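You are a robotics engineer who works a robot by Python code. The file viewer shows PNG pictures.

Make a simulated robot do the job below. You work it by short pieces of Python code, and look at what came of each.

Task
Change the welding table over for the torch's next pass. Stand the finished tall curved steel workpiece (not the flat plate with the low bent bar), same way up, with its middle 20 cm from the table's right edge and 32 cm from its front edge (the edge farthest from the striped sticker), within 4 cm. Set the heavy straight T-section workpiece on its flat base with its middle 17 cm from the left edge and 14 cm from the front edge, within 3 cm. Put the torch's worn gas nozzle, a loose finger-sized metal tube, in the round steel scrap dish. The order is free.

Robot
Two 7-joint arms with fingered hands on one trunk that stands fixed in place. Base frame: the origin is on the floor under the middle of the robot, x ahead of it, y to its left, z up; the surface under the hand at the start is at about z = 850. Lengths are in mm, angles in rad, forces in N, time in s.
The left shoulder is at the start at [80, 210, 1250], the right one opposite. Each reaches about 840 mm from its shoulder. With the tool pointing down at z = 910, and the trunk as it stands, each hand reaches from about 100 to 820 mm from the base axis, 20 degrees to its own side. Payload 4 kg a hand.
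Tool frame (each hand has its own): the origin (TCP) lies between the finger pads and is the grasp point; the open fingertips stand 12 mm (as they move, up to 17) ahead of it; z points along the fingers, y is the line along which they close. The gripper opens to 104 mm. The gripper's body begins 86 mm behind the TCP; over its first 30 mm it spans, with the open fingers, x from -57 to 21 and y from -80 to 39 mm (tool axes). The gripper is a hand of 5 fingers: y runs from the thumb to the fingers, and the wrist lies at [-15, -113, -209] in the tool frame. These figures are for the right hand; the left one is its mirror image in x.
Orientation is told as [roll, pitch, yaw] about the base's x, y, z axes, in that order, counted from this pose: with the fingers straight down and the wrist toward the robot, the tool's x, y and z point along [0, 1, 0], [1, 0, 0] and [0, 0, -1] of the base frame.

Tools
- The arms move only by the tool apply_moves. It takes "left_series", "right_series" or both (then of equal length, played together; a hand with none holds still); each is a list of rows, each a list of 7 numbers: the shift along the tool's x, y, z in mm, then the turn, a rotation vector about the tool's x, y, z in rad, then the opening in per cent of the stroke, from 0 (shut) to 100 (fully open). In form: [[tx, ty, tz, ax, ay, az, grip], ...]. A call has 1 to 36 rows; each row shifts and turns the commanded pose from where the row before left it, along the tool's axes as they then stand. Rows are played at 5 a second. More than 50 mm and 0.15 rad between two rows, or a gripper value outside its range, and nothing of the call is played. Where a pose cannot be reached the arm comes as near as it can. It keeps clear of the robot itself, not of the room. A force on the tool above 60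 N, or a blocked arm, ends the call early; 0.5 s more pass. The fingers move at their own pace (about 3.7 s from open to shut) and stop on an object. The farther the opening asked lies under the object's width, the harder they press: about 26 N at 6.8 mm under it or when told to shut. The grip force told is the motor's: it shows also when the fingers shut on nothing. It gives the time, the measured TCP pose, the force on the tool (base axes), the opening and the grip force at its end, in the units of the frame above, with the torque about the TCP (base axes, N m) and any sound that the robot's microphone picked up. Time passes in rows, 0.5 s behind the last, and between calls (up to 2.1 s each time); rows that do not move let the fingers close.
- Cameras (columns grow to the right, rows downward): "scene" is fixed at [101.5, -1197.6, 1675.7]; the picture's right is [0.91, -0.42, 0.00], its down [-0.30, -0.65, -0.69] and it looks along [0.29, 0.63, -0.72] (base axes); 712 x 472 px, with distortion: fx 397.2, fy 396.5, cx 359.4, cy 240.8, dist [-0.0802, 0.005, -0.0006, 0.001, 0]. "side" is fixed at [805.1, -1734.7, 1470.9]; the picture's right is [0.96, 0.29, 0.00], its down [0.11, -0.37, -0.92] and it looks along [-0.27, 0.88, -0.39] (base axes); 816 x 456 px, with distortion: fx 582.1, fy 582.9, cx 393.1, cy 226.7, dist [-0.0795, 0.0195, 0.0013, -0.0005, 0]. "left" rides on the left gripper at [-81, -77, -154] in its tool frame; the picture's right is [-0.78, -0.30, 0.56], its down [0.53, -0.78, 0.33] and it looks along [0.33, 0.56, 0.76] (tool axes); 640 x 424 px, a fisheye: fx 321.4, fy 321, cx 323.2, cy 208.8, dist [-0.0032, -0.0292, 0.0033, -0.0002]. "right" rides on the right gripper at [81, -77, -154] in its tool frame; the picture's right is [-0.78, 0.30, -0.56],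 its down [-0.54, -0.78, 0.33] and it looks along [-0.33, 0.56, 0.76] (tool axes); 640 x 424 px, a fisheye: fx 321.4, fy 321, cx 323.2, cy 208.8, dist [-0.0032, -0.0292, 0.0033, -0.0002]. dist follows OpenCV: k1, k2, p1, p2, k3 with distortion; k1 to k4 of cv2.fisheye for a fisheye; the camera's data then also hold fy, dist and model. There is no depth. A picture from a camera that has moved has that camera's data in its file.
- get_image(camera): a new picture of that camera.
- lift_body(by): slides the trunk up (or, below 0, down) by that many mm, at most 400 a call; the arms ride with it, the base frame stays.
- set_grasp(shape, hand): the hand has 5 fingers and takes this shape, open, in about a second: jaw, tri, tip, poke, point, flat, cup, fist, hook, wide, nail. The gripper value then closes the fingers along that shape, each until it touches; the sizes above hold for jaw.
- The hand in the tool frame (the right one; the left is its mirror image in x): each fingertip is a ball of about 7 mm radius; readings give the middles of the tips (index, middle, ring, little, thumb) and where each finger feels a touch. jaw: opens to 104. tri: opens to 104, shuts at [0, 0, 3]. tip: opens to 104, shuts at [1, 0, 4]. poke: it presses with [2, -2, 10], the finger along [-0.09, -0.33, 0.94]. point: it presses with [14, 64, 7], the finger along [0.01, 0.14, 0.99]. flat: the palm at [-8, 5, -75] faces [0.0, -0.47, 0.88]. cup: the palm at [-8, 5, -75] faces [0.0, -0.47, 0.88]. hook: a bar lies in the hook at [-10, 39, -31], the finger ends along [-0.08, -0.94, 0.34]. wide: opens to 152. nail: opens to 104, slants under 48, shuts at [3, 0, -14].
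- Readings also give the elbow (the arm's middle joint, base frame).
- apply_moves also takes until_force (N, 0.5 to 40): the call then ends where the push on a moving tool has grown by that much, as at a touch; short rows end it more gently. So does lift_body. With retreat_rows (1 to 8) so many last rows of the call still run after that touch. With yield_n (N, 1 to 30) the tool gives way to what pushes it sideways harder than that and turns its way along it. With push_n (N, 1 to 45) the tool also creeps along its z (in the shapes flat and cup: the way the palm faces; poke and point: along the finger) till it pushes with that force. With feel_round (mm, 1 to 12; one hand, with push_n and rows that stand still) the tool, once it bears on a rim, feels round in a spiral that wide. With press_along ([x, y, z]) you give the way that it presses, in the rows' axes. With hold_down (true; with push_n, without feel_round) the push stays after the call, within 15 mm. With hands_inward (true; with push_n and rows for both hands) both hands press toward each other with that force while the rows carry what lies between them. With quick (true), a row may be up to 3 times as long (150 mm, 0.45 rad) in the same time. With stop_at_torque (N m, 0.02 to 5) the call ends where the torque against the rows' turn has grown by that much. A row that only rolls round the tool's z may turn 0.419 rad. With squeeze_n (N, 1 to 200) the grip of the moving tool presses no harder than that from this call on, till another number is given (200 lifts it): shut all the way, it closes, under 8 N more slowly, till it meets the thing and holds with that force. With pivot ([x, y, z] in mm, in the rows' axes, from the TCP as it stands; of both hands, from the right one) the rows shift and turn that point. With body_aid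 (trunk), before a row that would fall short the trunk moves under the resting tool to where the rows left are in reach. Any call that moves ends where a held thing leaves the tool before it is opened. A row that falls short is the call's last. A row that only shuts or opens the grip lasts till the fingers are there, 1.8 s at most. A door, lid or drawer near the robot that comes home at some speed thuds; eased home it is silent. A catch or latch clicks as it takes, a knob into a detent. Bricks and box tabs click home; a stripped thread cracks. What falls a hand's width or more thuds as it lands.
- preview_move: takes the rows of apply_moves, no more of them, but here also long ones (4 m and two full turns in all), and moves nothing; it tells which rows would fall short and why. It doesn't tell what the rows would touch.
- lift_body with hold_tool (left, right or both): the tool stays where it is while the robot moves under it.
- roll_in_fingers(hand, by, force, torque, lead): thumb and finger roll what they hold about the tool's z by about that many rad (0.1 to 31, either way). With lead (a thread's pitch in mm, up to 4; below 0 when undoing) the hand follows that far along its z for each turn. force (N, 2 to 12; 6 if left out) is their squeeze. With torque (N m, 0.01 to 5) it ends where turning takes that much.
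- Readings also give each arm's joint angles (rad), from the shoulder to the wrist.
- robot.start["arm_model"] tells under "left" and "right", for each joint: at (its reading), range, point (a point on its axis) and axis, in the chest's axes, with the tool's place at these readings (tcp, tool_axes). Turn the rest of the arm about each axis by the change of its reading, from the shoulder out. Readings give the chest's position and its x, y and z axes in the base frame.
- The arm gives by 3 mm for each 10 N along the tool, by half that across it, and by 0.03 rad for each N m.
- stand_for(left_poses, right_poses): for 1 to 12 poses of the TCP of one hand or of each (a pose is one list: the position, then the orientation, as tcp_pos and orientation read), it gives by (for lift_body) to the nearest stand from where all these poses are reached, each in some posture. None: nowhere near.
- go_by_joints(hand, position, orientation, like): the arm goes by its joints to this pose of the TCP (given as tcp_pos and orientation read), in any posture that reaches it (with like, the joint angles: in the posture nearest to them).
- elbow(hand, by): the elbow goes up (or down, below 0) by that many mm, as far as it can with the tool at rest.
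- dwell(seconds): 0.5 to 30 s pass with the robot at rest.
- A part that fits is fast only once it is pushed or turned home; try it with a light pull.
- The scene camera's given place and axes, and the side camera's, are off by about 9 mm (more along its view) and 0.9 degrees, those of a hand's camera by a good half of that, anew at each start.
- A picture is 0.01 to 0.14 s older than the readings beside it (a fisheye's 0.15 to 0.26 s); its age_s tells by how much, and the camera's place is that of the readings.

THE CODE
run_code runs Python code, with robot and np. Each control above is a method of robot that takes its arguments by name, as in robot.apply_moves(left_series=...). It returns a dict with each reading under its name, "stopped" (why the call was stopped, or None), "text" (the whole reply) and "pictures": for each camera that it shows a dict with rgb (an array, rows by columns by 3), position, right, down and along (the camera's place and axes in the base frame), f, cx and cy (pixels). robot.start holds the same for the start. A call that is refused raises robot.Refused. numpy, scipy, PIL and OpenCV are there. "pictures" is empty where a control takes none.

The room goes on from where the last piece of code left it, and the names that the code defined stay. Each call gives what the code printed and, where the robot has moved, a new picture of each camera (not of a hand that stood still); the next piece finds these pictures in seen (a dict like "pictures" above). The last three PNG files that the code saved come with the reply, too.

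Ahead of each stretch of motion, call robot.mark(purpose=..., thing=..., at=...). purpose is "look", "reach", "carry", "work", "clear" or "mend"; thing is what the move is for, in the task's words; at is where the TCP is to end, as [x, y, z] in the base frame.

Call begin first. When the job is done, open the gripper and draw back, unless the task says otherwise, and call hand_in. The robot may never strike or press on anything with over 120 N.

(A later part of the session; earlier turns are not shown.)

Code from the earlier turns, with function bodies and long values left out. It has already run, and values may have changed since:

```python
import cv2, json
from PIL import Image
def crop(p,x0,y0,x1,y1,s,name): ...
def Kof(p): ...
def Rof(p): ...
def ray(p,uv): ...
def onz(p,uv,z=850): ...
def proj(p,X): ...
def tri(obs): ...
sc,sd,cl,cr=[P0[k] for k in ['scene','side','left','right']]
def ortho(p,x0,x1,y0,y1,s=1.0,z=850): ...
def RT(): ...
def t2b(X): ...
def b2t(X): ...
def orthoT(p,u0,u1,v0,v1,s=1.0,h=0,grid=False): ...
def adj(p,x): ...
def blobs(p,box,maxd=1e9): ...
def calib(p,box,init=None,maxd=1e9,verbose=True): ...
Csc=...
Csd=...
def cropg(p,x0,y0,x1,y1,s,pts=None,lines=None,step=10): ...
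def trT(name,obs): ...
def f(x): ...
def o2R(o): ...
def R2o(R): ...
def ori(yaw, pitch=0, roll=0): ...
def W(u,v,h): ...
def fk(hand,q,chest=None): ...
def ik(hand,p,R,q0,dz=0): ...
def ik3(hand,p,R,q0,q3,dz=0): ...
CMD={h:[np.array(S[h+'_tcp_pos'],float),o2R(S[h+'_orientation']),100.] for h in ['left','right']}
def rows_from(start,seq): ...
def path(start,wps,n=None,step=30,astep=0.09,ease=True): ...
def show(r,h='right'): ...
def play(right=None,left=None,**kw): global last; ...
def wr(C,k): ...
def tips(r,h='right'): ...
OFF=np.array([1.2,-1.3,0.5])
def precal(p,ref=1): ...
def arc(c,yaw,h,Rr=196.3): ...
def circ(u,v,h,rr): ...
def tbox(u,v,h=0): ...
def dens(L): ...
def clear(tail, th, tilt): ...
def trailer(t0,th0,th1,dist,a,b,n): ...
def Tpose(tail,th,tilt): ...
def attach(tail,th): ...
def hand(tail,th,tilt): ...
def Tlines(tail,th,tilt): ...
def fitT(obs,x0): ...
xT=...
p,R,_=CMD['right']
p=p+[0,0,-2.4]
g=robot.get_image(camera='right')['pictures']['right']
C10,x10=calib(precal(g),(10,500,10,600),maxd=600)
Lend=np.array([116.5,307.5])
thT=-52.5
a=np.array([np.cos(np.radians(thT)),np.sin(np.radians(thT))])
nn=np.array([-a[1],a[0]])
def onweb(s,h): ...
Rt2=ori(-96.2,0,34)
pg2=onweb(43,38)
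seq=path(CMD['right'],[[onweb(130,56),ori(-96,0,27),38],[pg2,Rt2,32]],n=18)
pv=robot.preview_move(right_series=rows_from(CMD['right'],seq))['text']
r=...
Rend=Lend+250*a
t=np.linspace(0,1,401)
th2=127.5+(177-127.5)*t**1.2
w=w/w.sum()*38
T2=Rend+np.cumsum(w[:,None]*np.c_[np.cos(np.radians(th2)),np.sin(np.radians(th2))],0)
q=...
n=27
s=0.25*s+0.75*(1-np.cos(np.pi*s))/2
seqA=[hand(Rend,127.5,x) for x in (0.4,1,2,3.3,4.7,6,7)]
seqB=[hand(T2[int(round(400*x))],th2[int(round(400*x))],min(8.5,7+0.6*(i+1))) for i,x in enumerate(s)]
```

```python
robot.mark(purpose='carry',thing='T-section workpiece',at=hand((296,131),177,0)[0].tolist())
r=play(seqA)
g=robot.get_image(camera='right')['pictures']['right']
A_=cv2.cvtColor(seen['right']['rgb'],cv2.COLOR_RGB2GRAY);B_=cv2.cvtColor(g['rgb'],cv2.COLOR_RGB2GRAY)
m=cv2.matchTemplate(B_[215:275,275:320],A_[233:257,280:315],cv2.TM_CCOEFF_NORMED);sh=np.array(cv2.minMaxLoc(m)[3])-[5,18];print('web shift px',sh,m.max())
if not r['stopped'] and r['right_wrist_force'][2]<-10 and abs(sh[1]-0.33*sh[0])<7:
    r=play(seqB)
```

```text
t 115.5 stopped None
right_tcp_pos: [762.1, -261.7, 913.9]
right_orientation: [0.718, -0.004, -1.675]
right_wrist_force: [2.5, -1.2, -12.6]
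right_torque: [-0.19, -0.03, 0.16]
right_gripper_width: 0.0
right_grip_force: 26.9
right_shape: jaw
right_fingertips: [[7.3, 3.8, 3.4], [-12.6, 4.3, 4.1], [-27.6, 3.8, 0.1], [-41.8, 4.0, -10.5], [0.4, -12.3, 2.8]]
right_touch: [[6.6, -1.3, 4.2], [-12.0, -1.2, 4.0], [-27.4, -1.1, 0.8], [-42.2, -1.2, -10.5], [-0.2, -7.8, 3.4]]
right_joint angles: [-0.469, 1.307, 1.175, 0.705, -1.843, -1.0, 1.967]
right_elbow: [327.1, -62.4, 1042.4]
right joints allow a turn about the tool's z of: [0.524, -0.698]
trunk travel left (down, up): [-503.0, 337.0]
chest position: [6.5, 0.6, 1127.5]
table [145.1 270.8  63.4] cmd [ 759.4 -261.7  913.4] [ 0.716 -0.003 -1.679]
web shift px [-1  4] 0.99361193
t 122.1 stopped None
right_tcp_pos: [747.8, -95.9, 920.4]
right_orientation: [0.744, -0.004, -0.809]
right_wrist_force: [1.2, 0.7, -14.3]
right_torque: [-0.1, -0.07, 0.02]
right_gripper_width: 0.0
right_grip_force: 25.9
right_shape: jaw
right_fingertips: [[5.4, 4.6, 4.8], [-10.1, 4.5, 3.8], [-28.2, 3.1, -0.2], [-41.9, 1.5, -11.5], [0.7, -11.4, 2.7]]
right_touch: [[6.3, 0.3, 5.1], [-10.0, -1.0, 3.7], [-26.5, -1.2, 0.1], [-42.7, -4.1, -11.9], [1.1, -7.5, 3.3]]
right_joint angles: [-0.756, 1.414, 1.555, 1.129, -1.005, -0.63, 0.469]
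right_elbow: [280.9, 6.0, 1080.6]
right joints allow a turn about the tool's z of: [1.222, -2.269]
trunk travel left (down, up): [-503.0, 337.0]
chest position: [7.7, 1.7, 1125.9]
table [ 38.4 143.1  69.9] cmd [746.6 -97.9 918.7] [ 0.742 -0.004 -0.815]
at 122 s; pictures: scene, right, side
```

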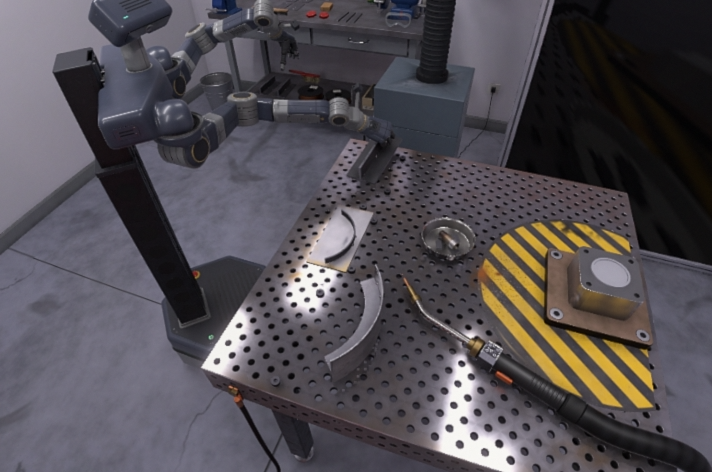

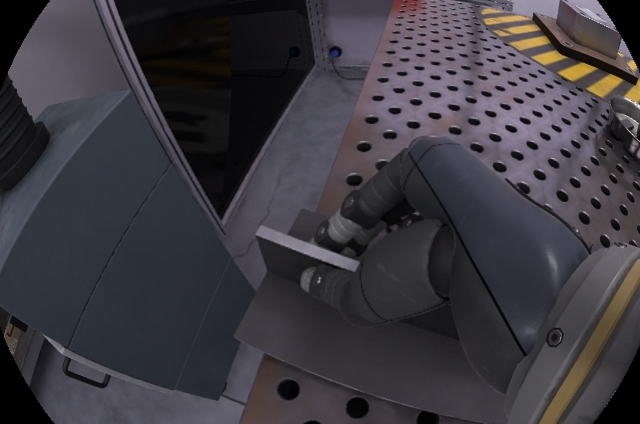

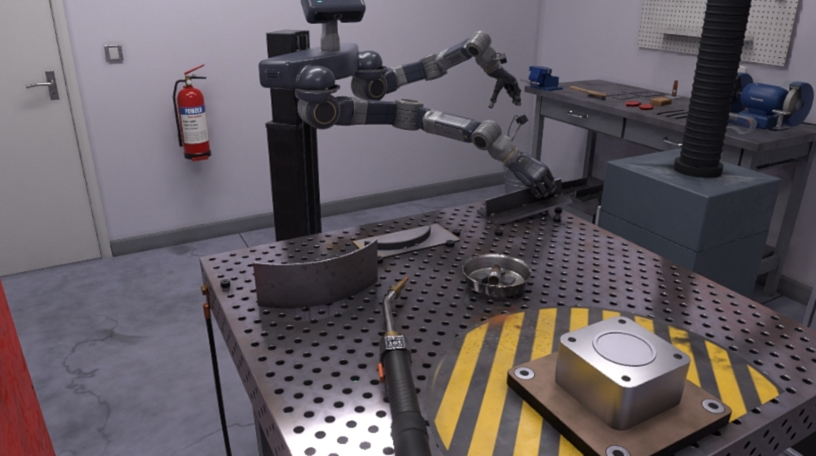

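```python
LL=Tlines(T2[-1],177,8)
cropg(wr(Csd,'side'),460,160,600,245,9,lines=LL).save('a.png')
cropg(wr(Csc,'scene'),335,120,420,200,11,lines=LL).save('b.png')
cropg(precal(seen['right']),200,160,540,424,3.3,lines=LL,step=20).save('c.png')
```

```text
at 122 s; pictures: a.png, b.png, c.png
```

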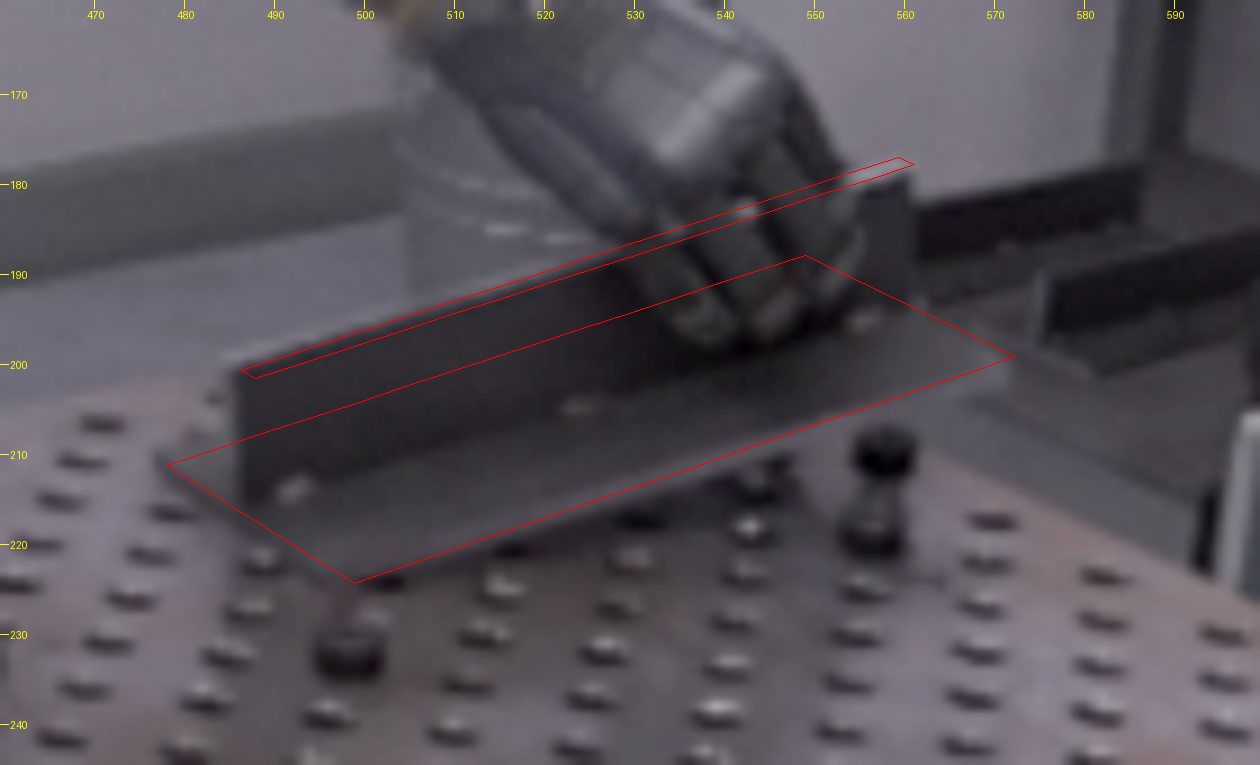

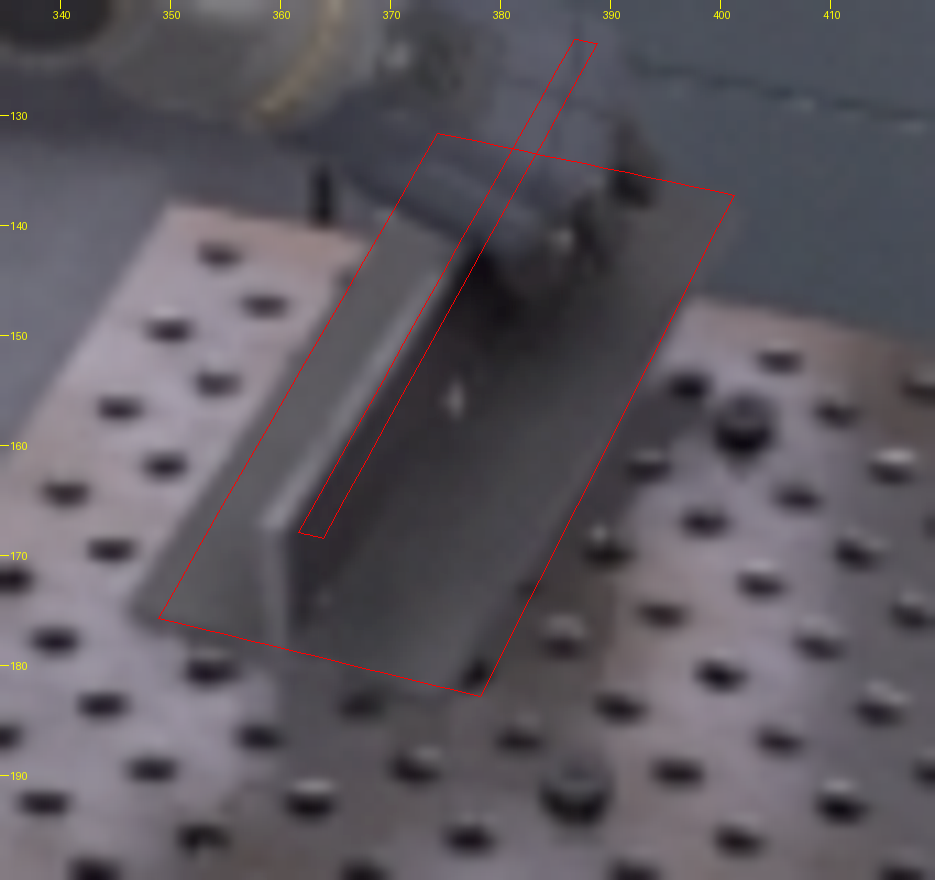

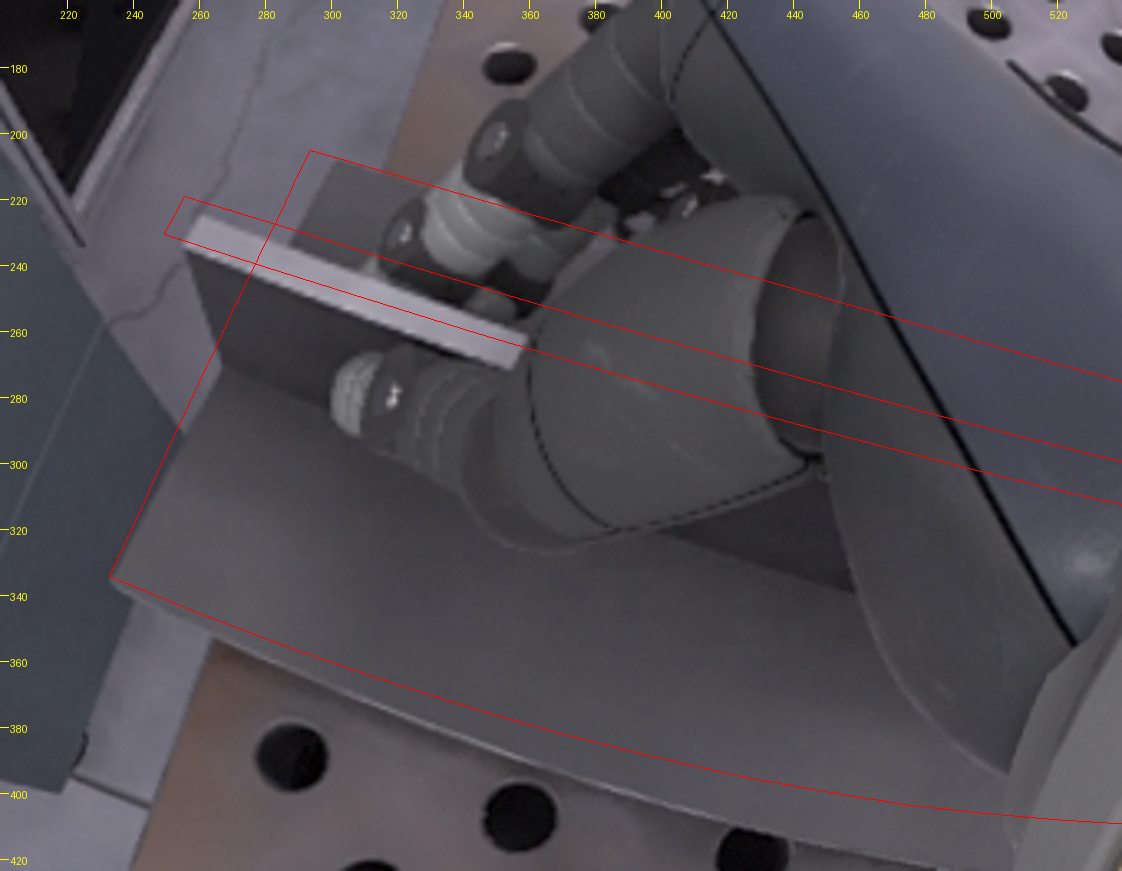

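```python
tf=np.array([298.,131]);thf=176.5
robot.mark(purpose='carry',thing='T-section workpiece',at=hand(tf,thf,0)[0].tolist())
s=np.arange(1,10)/9; s=0.3*s+0.7*(1-np.cos(np.pi*s))/2
seq=[hand(T2[-1]+(tf-T2[-1])*x,177+(thf-177)*x,8.5-1.7*x*x) for x in s]
seq+=[hand(tf,thf,x) for x in (5.6,4.4,3.2,2.2,1.4,0.8,0.3,0)]
r=play(seq)
```

```text
t 126.0 stopped None
right_tcp_pos: [712.0, -134.0, 890.2]
right_orientation: [0.598, 0.002, -0.822]
right_wrist_force: [-0.5, -0.5, -8.8]
right_torque: [-0.02, -0.09, 0.02]
right_gripper_width: 0.0
right_grip_force: 25.7
right_shape: jaw
right_fingertips: [[4.6, 5.2, 4.3], [-10.1, 4.5, 3.8], [-28.8, 2.0, -0.2], [-41.5, 1.2, -12.5], [1.2, -11.3, 2.5]]
right_touch: [[5.8, 1.0, 4.9], [-9.3, 0.2, 4.0], [-27.0, -3.7, -0.1], -, [1.1, -7.4, 2.7]]
right_joint angles: [-0.777, 1.368, 1.552, 1.234, -1.051, -0.717, 0.415]
right_elbow: [277.7, 9.6, 1071.1]
right joints allow a turn about the tool's z of: [1.396, -2.443]
trunk travel left (down, up): [-503.0, 337.0]
chest position: [4.5, 1.3, 1127.8]
table [ 90.6 144.9  39.7] cmd [ 711.  -134.1  888.5] [ 0.593  0.    -0.824]
at 126 s; pictures: scene, right, side
```

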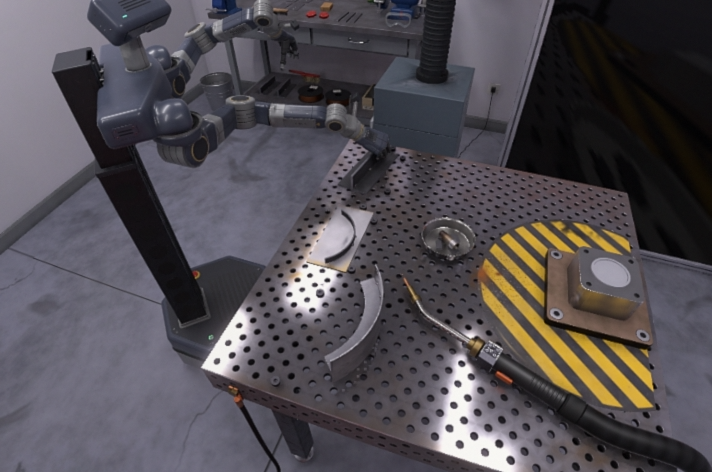

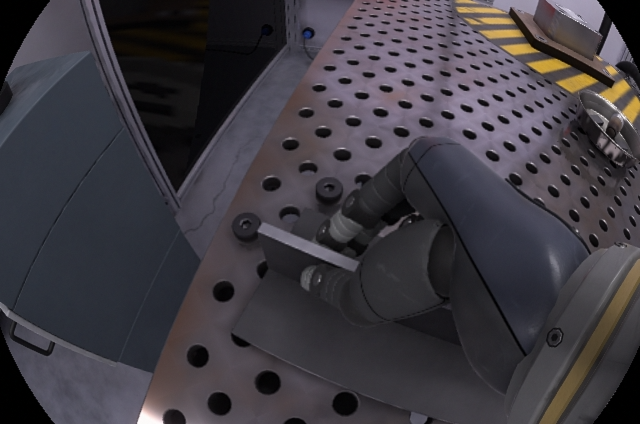

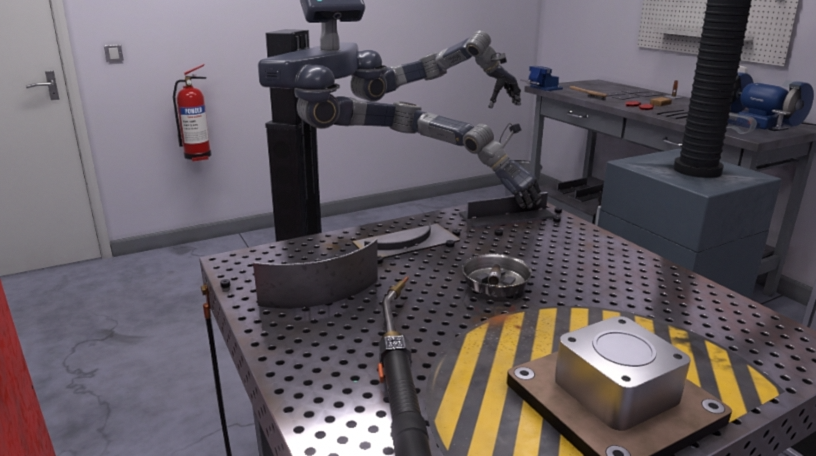

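```python
LL=Tlines((296,116),173,0)
cropg(wr(Csd,'side'),440,170,580,245,9,lines=LL).save('a.png')
cropg(wr(Csc,'scene'),325,125,410,205,11,lines=LL).save('b.png')
C11,x11=calib(precal(seen['right']),(10,400,10,650),maxd=600)
cropg(C11,200,160,540,424,3.3,lines=LL,step=20).save('c.png')
```

```text
115 125 rms 0.4345827668674695 [ 2.964 -3.726  4.941] [0.107 0.054 0.052]
at 126 s; pictures: a.png, b.png, c.png
```

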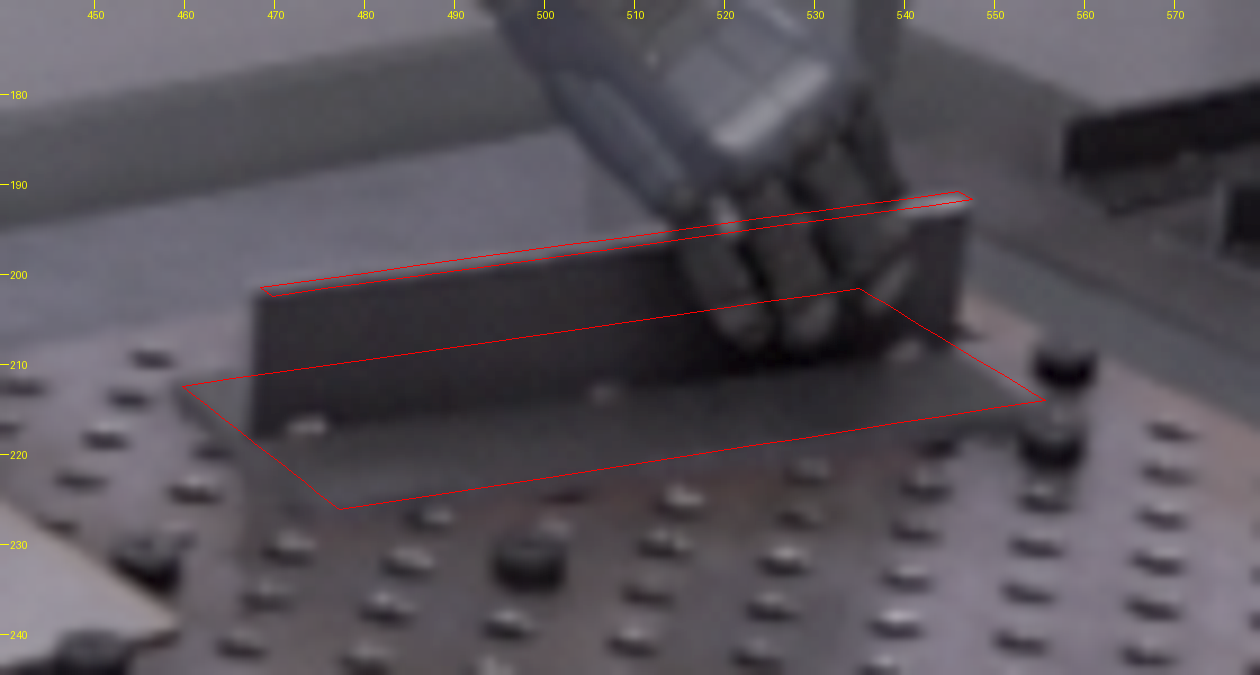

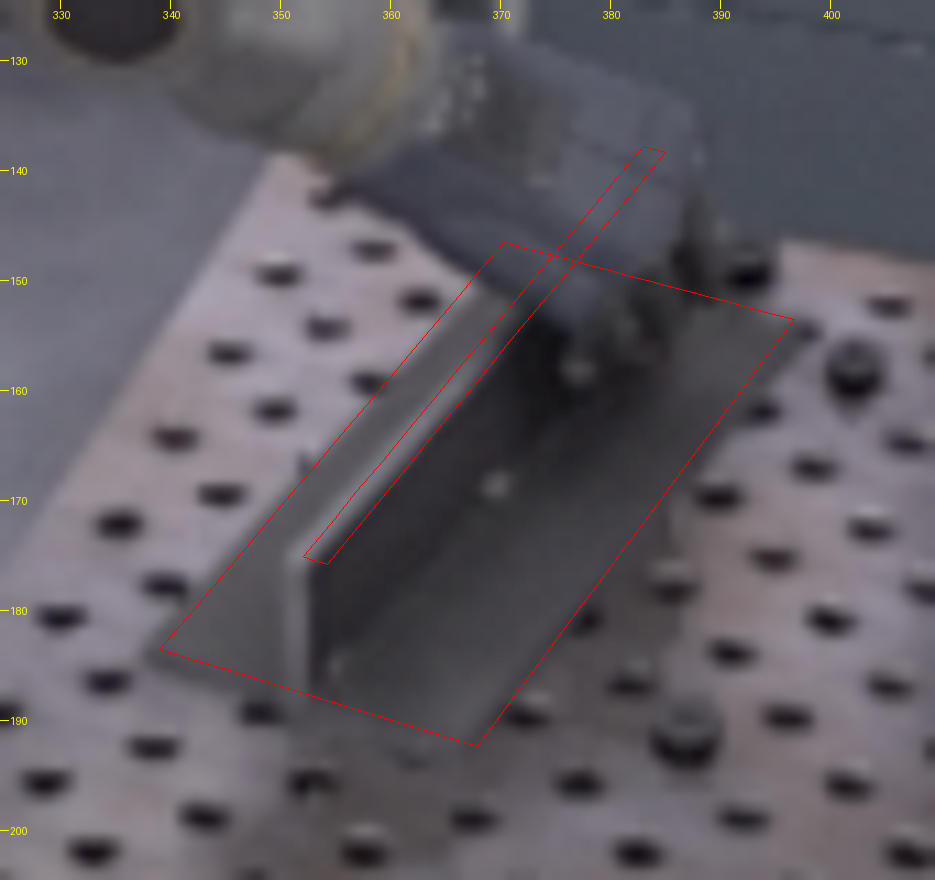

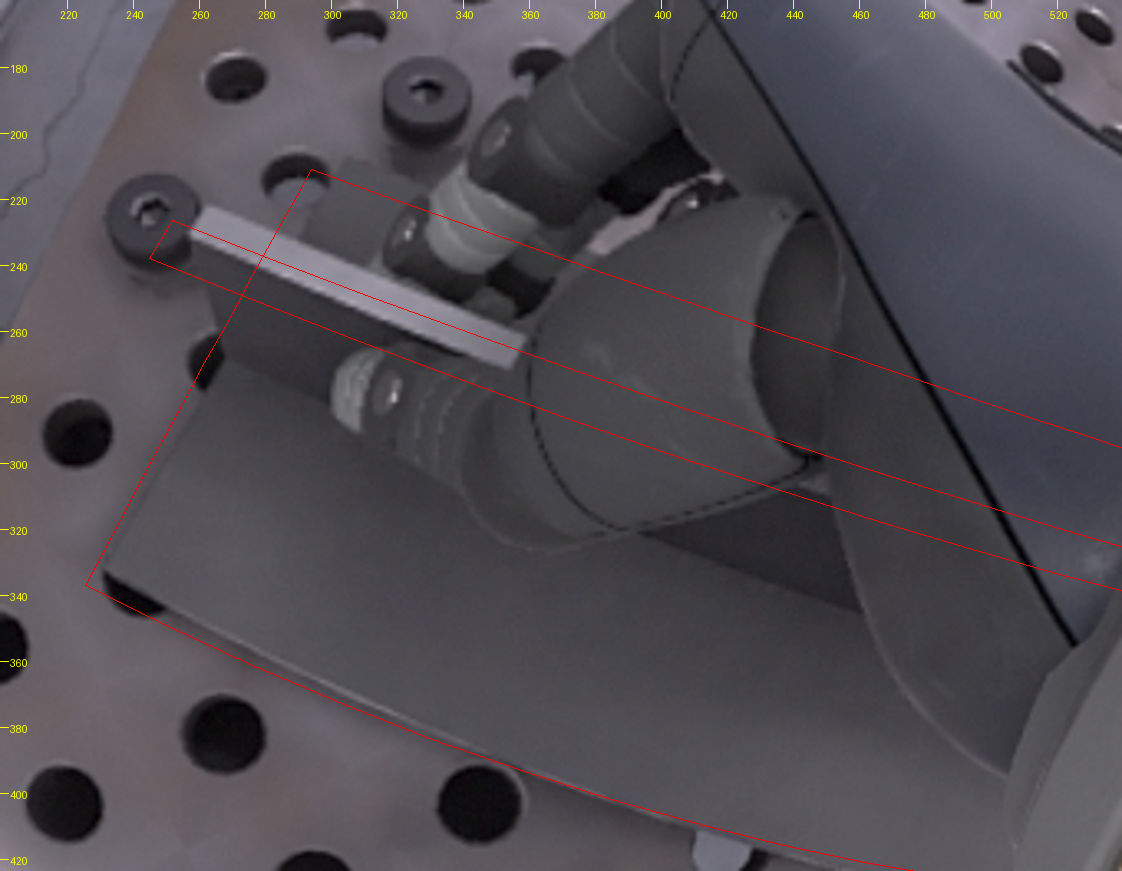

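```python
p,R,_=CMD['right'];p=p+[0,0,-2.7]
pe=p+[-25,0,160]
robot.mark(purpose='clear',thing='T-section workpiece',at=pe.tolist())
r=play([[p,R,g_] for g_ in (0,5,10,17,26,36)])
if not r['stopped'] and 'right_touch' not in r:
    r=play(path(CMD['right'],[[p+[0,0,55],R,52],[pe,ori(-45,0,24),85]],n=12))
```

```text
t 129.6 stopped None
right_tcp_pos: [712.4, -132.7, 885.5]
right_orientation: [0.595, 0.002, -0.822]
right_wrist_force: [0.6, 0.0, -0.2]
right_mean force: [-0.05, 0.01, 0.01]
right_torque: [0.01, -0.02, -0.01]
right_gripper_width: 36.0
right_grip_force: 0.0
right_shape: jaw
right_fingertips: [[5.8, 26.1, 4.0], [-11.0, 25.7, 3.9], [-27.4, 25.9, -0.7], [-41.9, 28.0, -12.5], [-0.8, -26.0, 3.3]]
right_joint angles: [-0.771, 1.361, 1.553, 1.222, -1.051, -0.71, 0.422]
right_elbow: [275.5, 9.9, 1063.0]
right joints allow a turn about the tool's z of: [1.396, -2.443]
trunk travel left (down, up): [-503.0, 337.0]
chest position: [3.7, 1.1, 1128.9]
table [ 89.4 144.3  35. ] cmd [ 711.  -134.1  885.8] [ 0.593  0.    -0.824]
t 132.5 stopped None
right_tcp_pos: [687.1, -132.7, 1046.5]
right_orientation: [0.42, 0.004, -0.784]
right_wrist_force: [1.4, 0.2, -0.2]
right_torque: [0.0, 0.0, -0.01]
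right_gripper_width: 89.1
right_grip_force: 0.1
right_shape: jaw
right_fingertips: [[6.0, 51.6, 4.9], [-10.9, 50.7, 2.9], [-27.6, 51.8, 0.0], [-41.6, 50.0, -15.5], [0.6, -51.9, 2.5]]
right_joint angles: [-0.777, 1.655, 1.304, 1.199, -1.44, -1.103, 0.487]
right_elbow: [280.5, 13.5, 1152.0]
right joints allow a turn about the tool's z of: [1.047, -2.443]
trunk travel left (down, up): [-503.0, 337.0]
chest position: [3.2, 2.2, 1131.1]
table [107.4 126.5 196. ] cmd [ 686.  -134.1 1045.8] [ 0.419 -0.    -0.785]
at 132 s; pictures: scene, right, side
```

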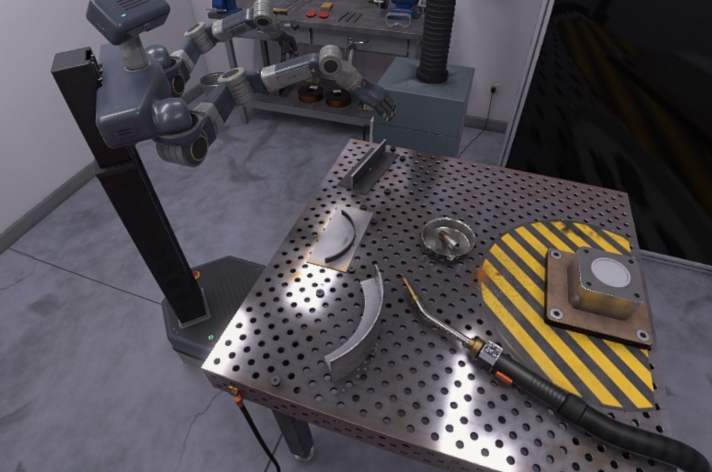

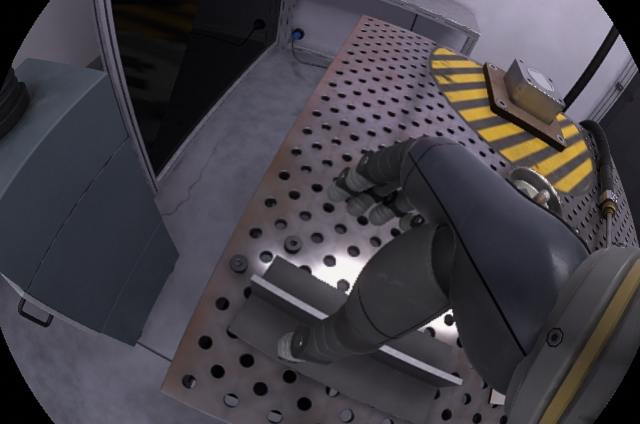

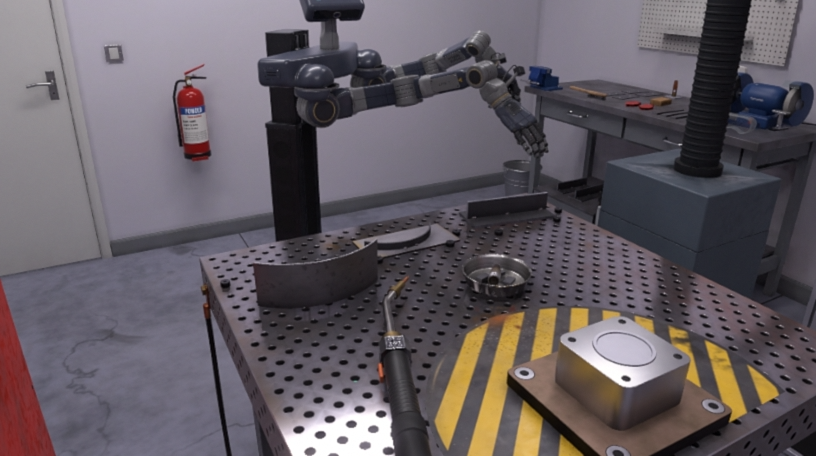

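```python
C12,x12=calib(precal(seen['right']),(10,400,10,650),maxd=650)
a1=trT('T L',[(C12,(252,277.5)),(Csd,(546.5,191.7)),(Csc,(384.5,139))]);a2=trT('T R',[(C12,(461,382)),(Csd,(468,202)),(Csc,(351.7,175.7))]);print('T middle',(a1+a2)/2)
L=[arc((799.5,351),-2,0),arc((799.5,351),-2,100)]
cropg(wr(Csd,'side'),230,170,580,320,4.5,lines=L,step=20).save('a.png')
cropg(wr(Csc,'scene'),290,125,500,400,4.5,lines=L,step=20).save('b.png')
df0=np.abs(seen['scene']['rgb'].astype(int)-sc['rgb']).astype(np.uint8)
Image.fromarray(np.clip(df0*3.,0,255).astype(np.uint8)).resize((1424,944)).save('c.png')
```

```text
66 89 rms 0.5673842289458838 [ 0.559 -1.897 -2.021] [-0.067 -0.506  0.145]
T L [ 53.2 149.7  58.5] [ 740.7 -109.7  908.5] [array([-0.6, -1.4]), array([-0.4,  0.2]), array([-0.,  0.])]
T R [296.5 110.4  56.6] [ 540.4 -253.3  906.6] [array([-0.4, -1.1]), array([-0.2, -0. ]), array([-0.2, -0. ])]
T middle [174.865 130.069  57.561]
at 132 s; pictures: a.png, b.png, c.png
```

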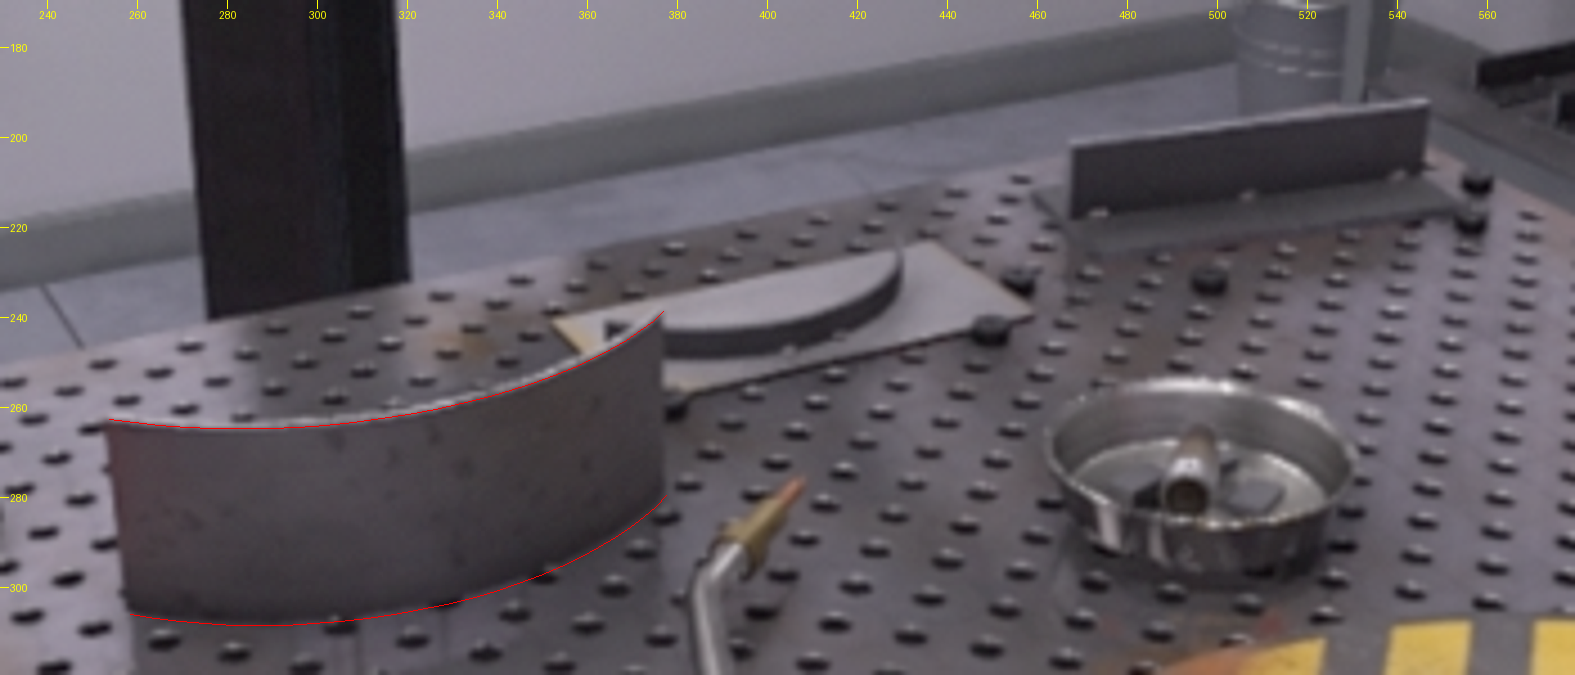

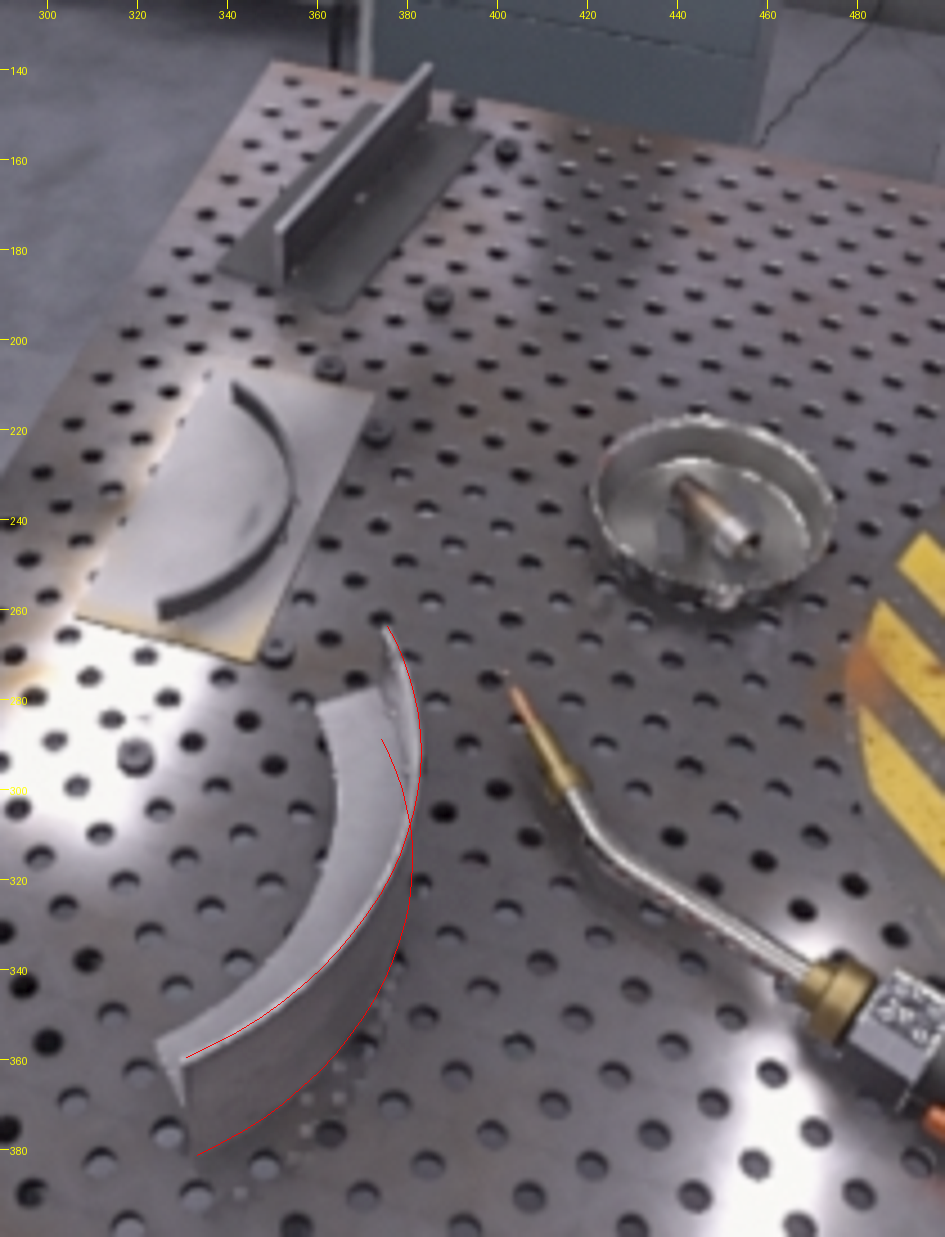

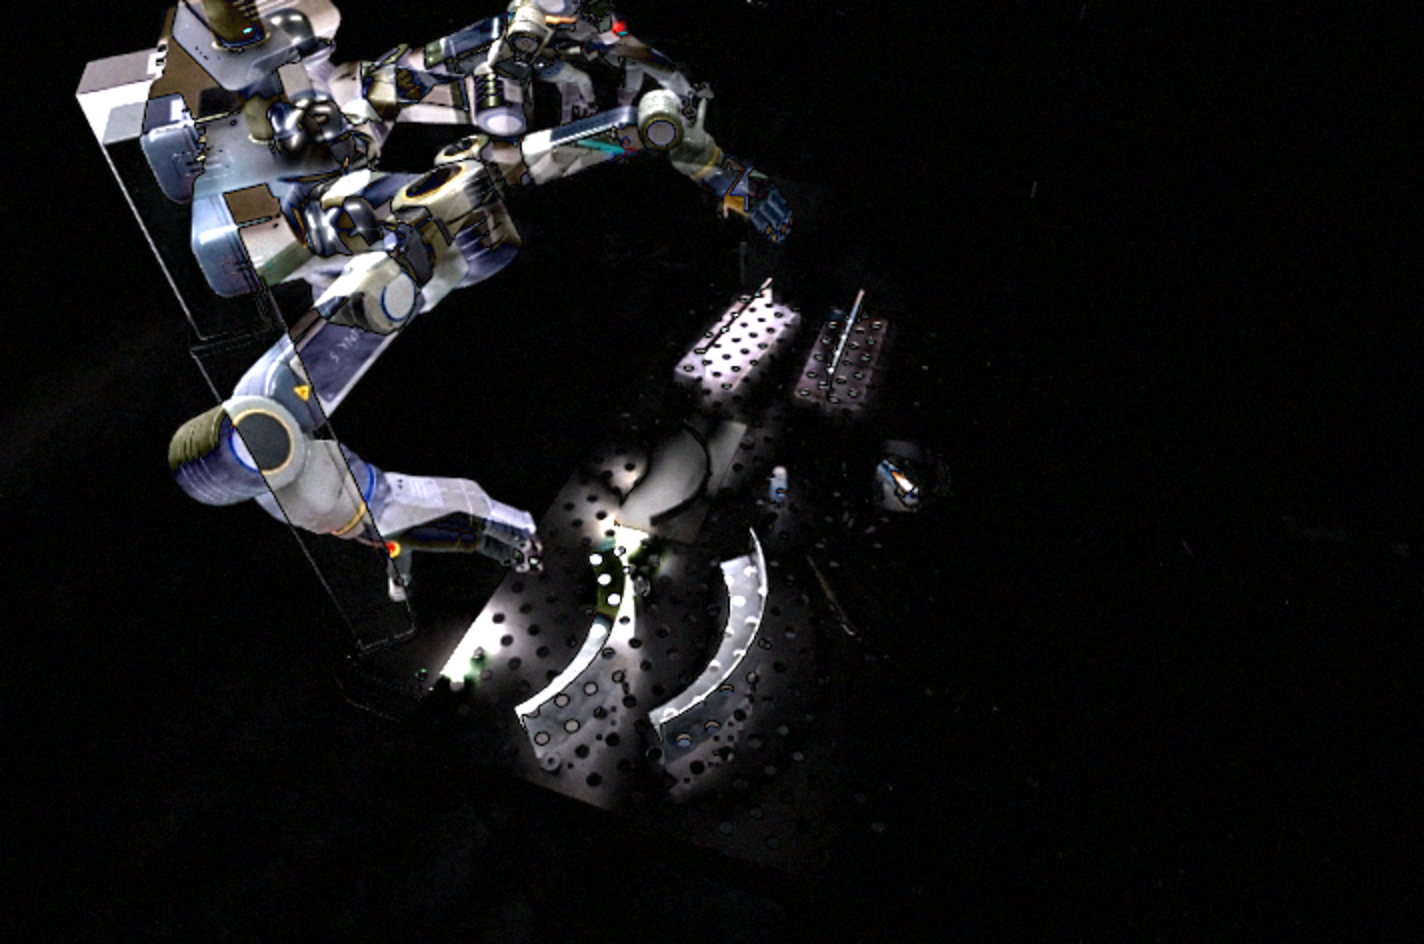

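Request:
hand_in()

```text
Handed in.
```

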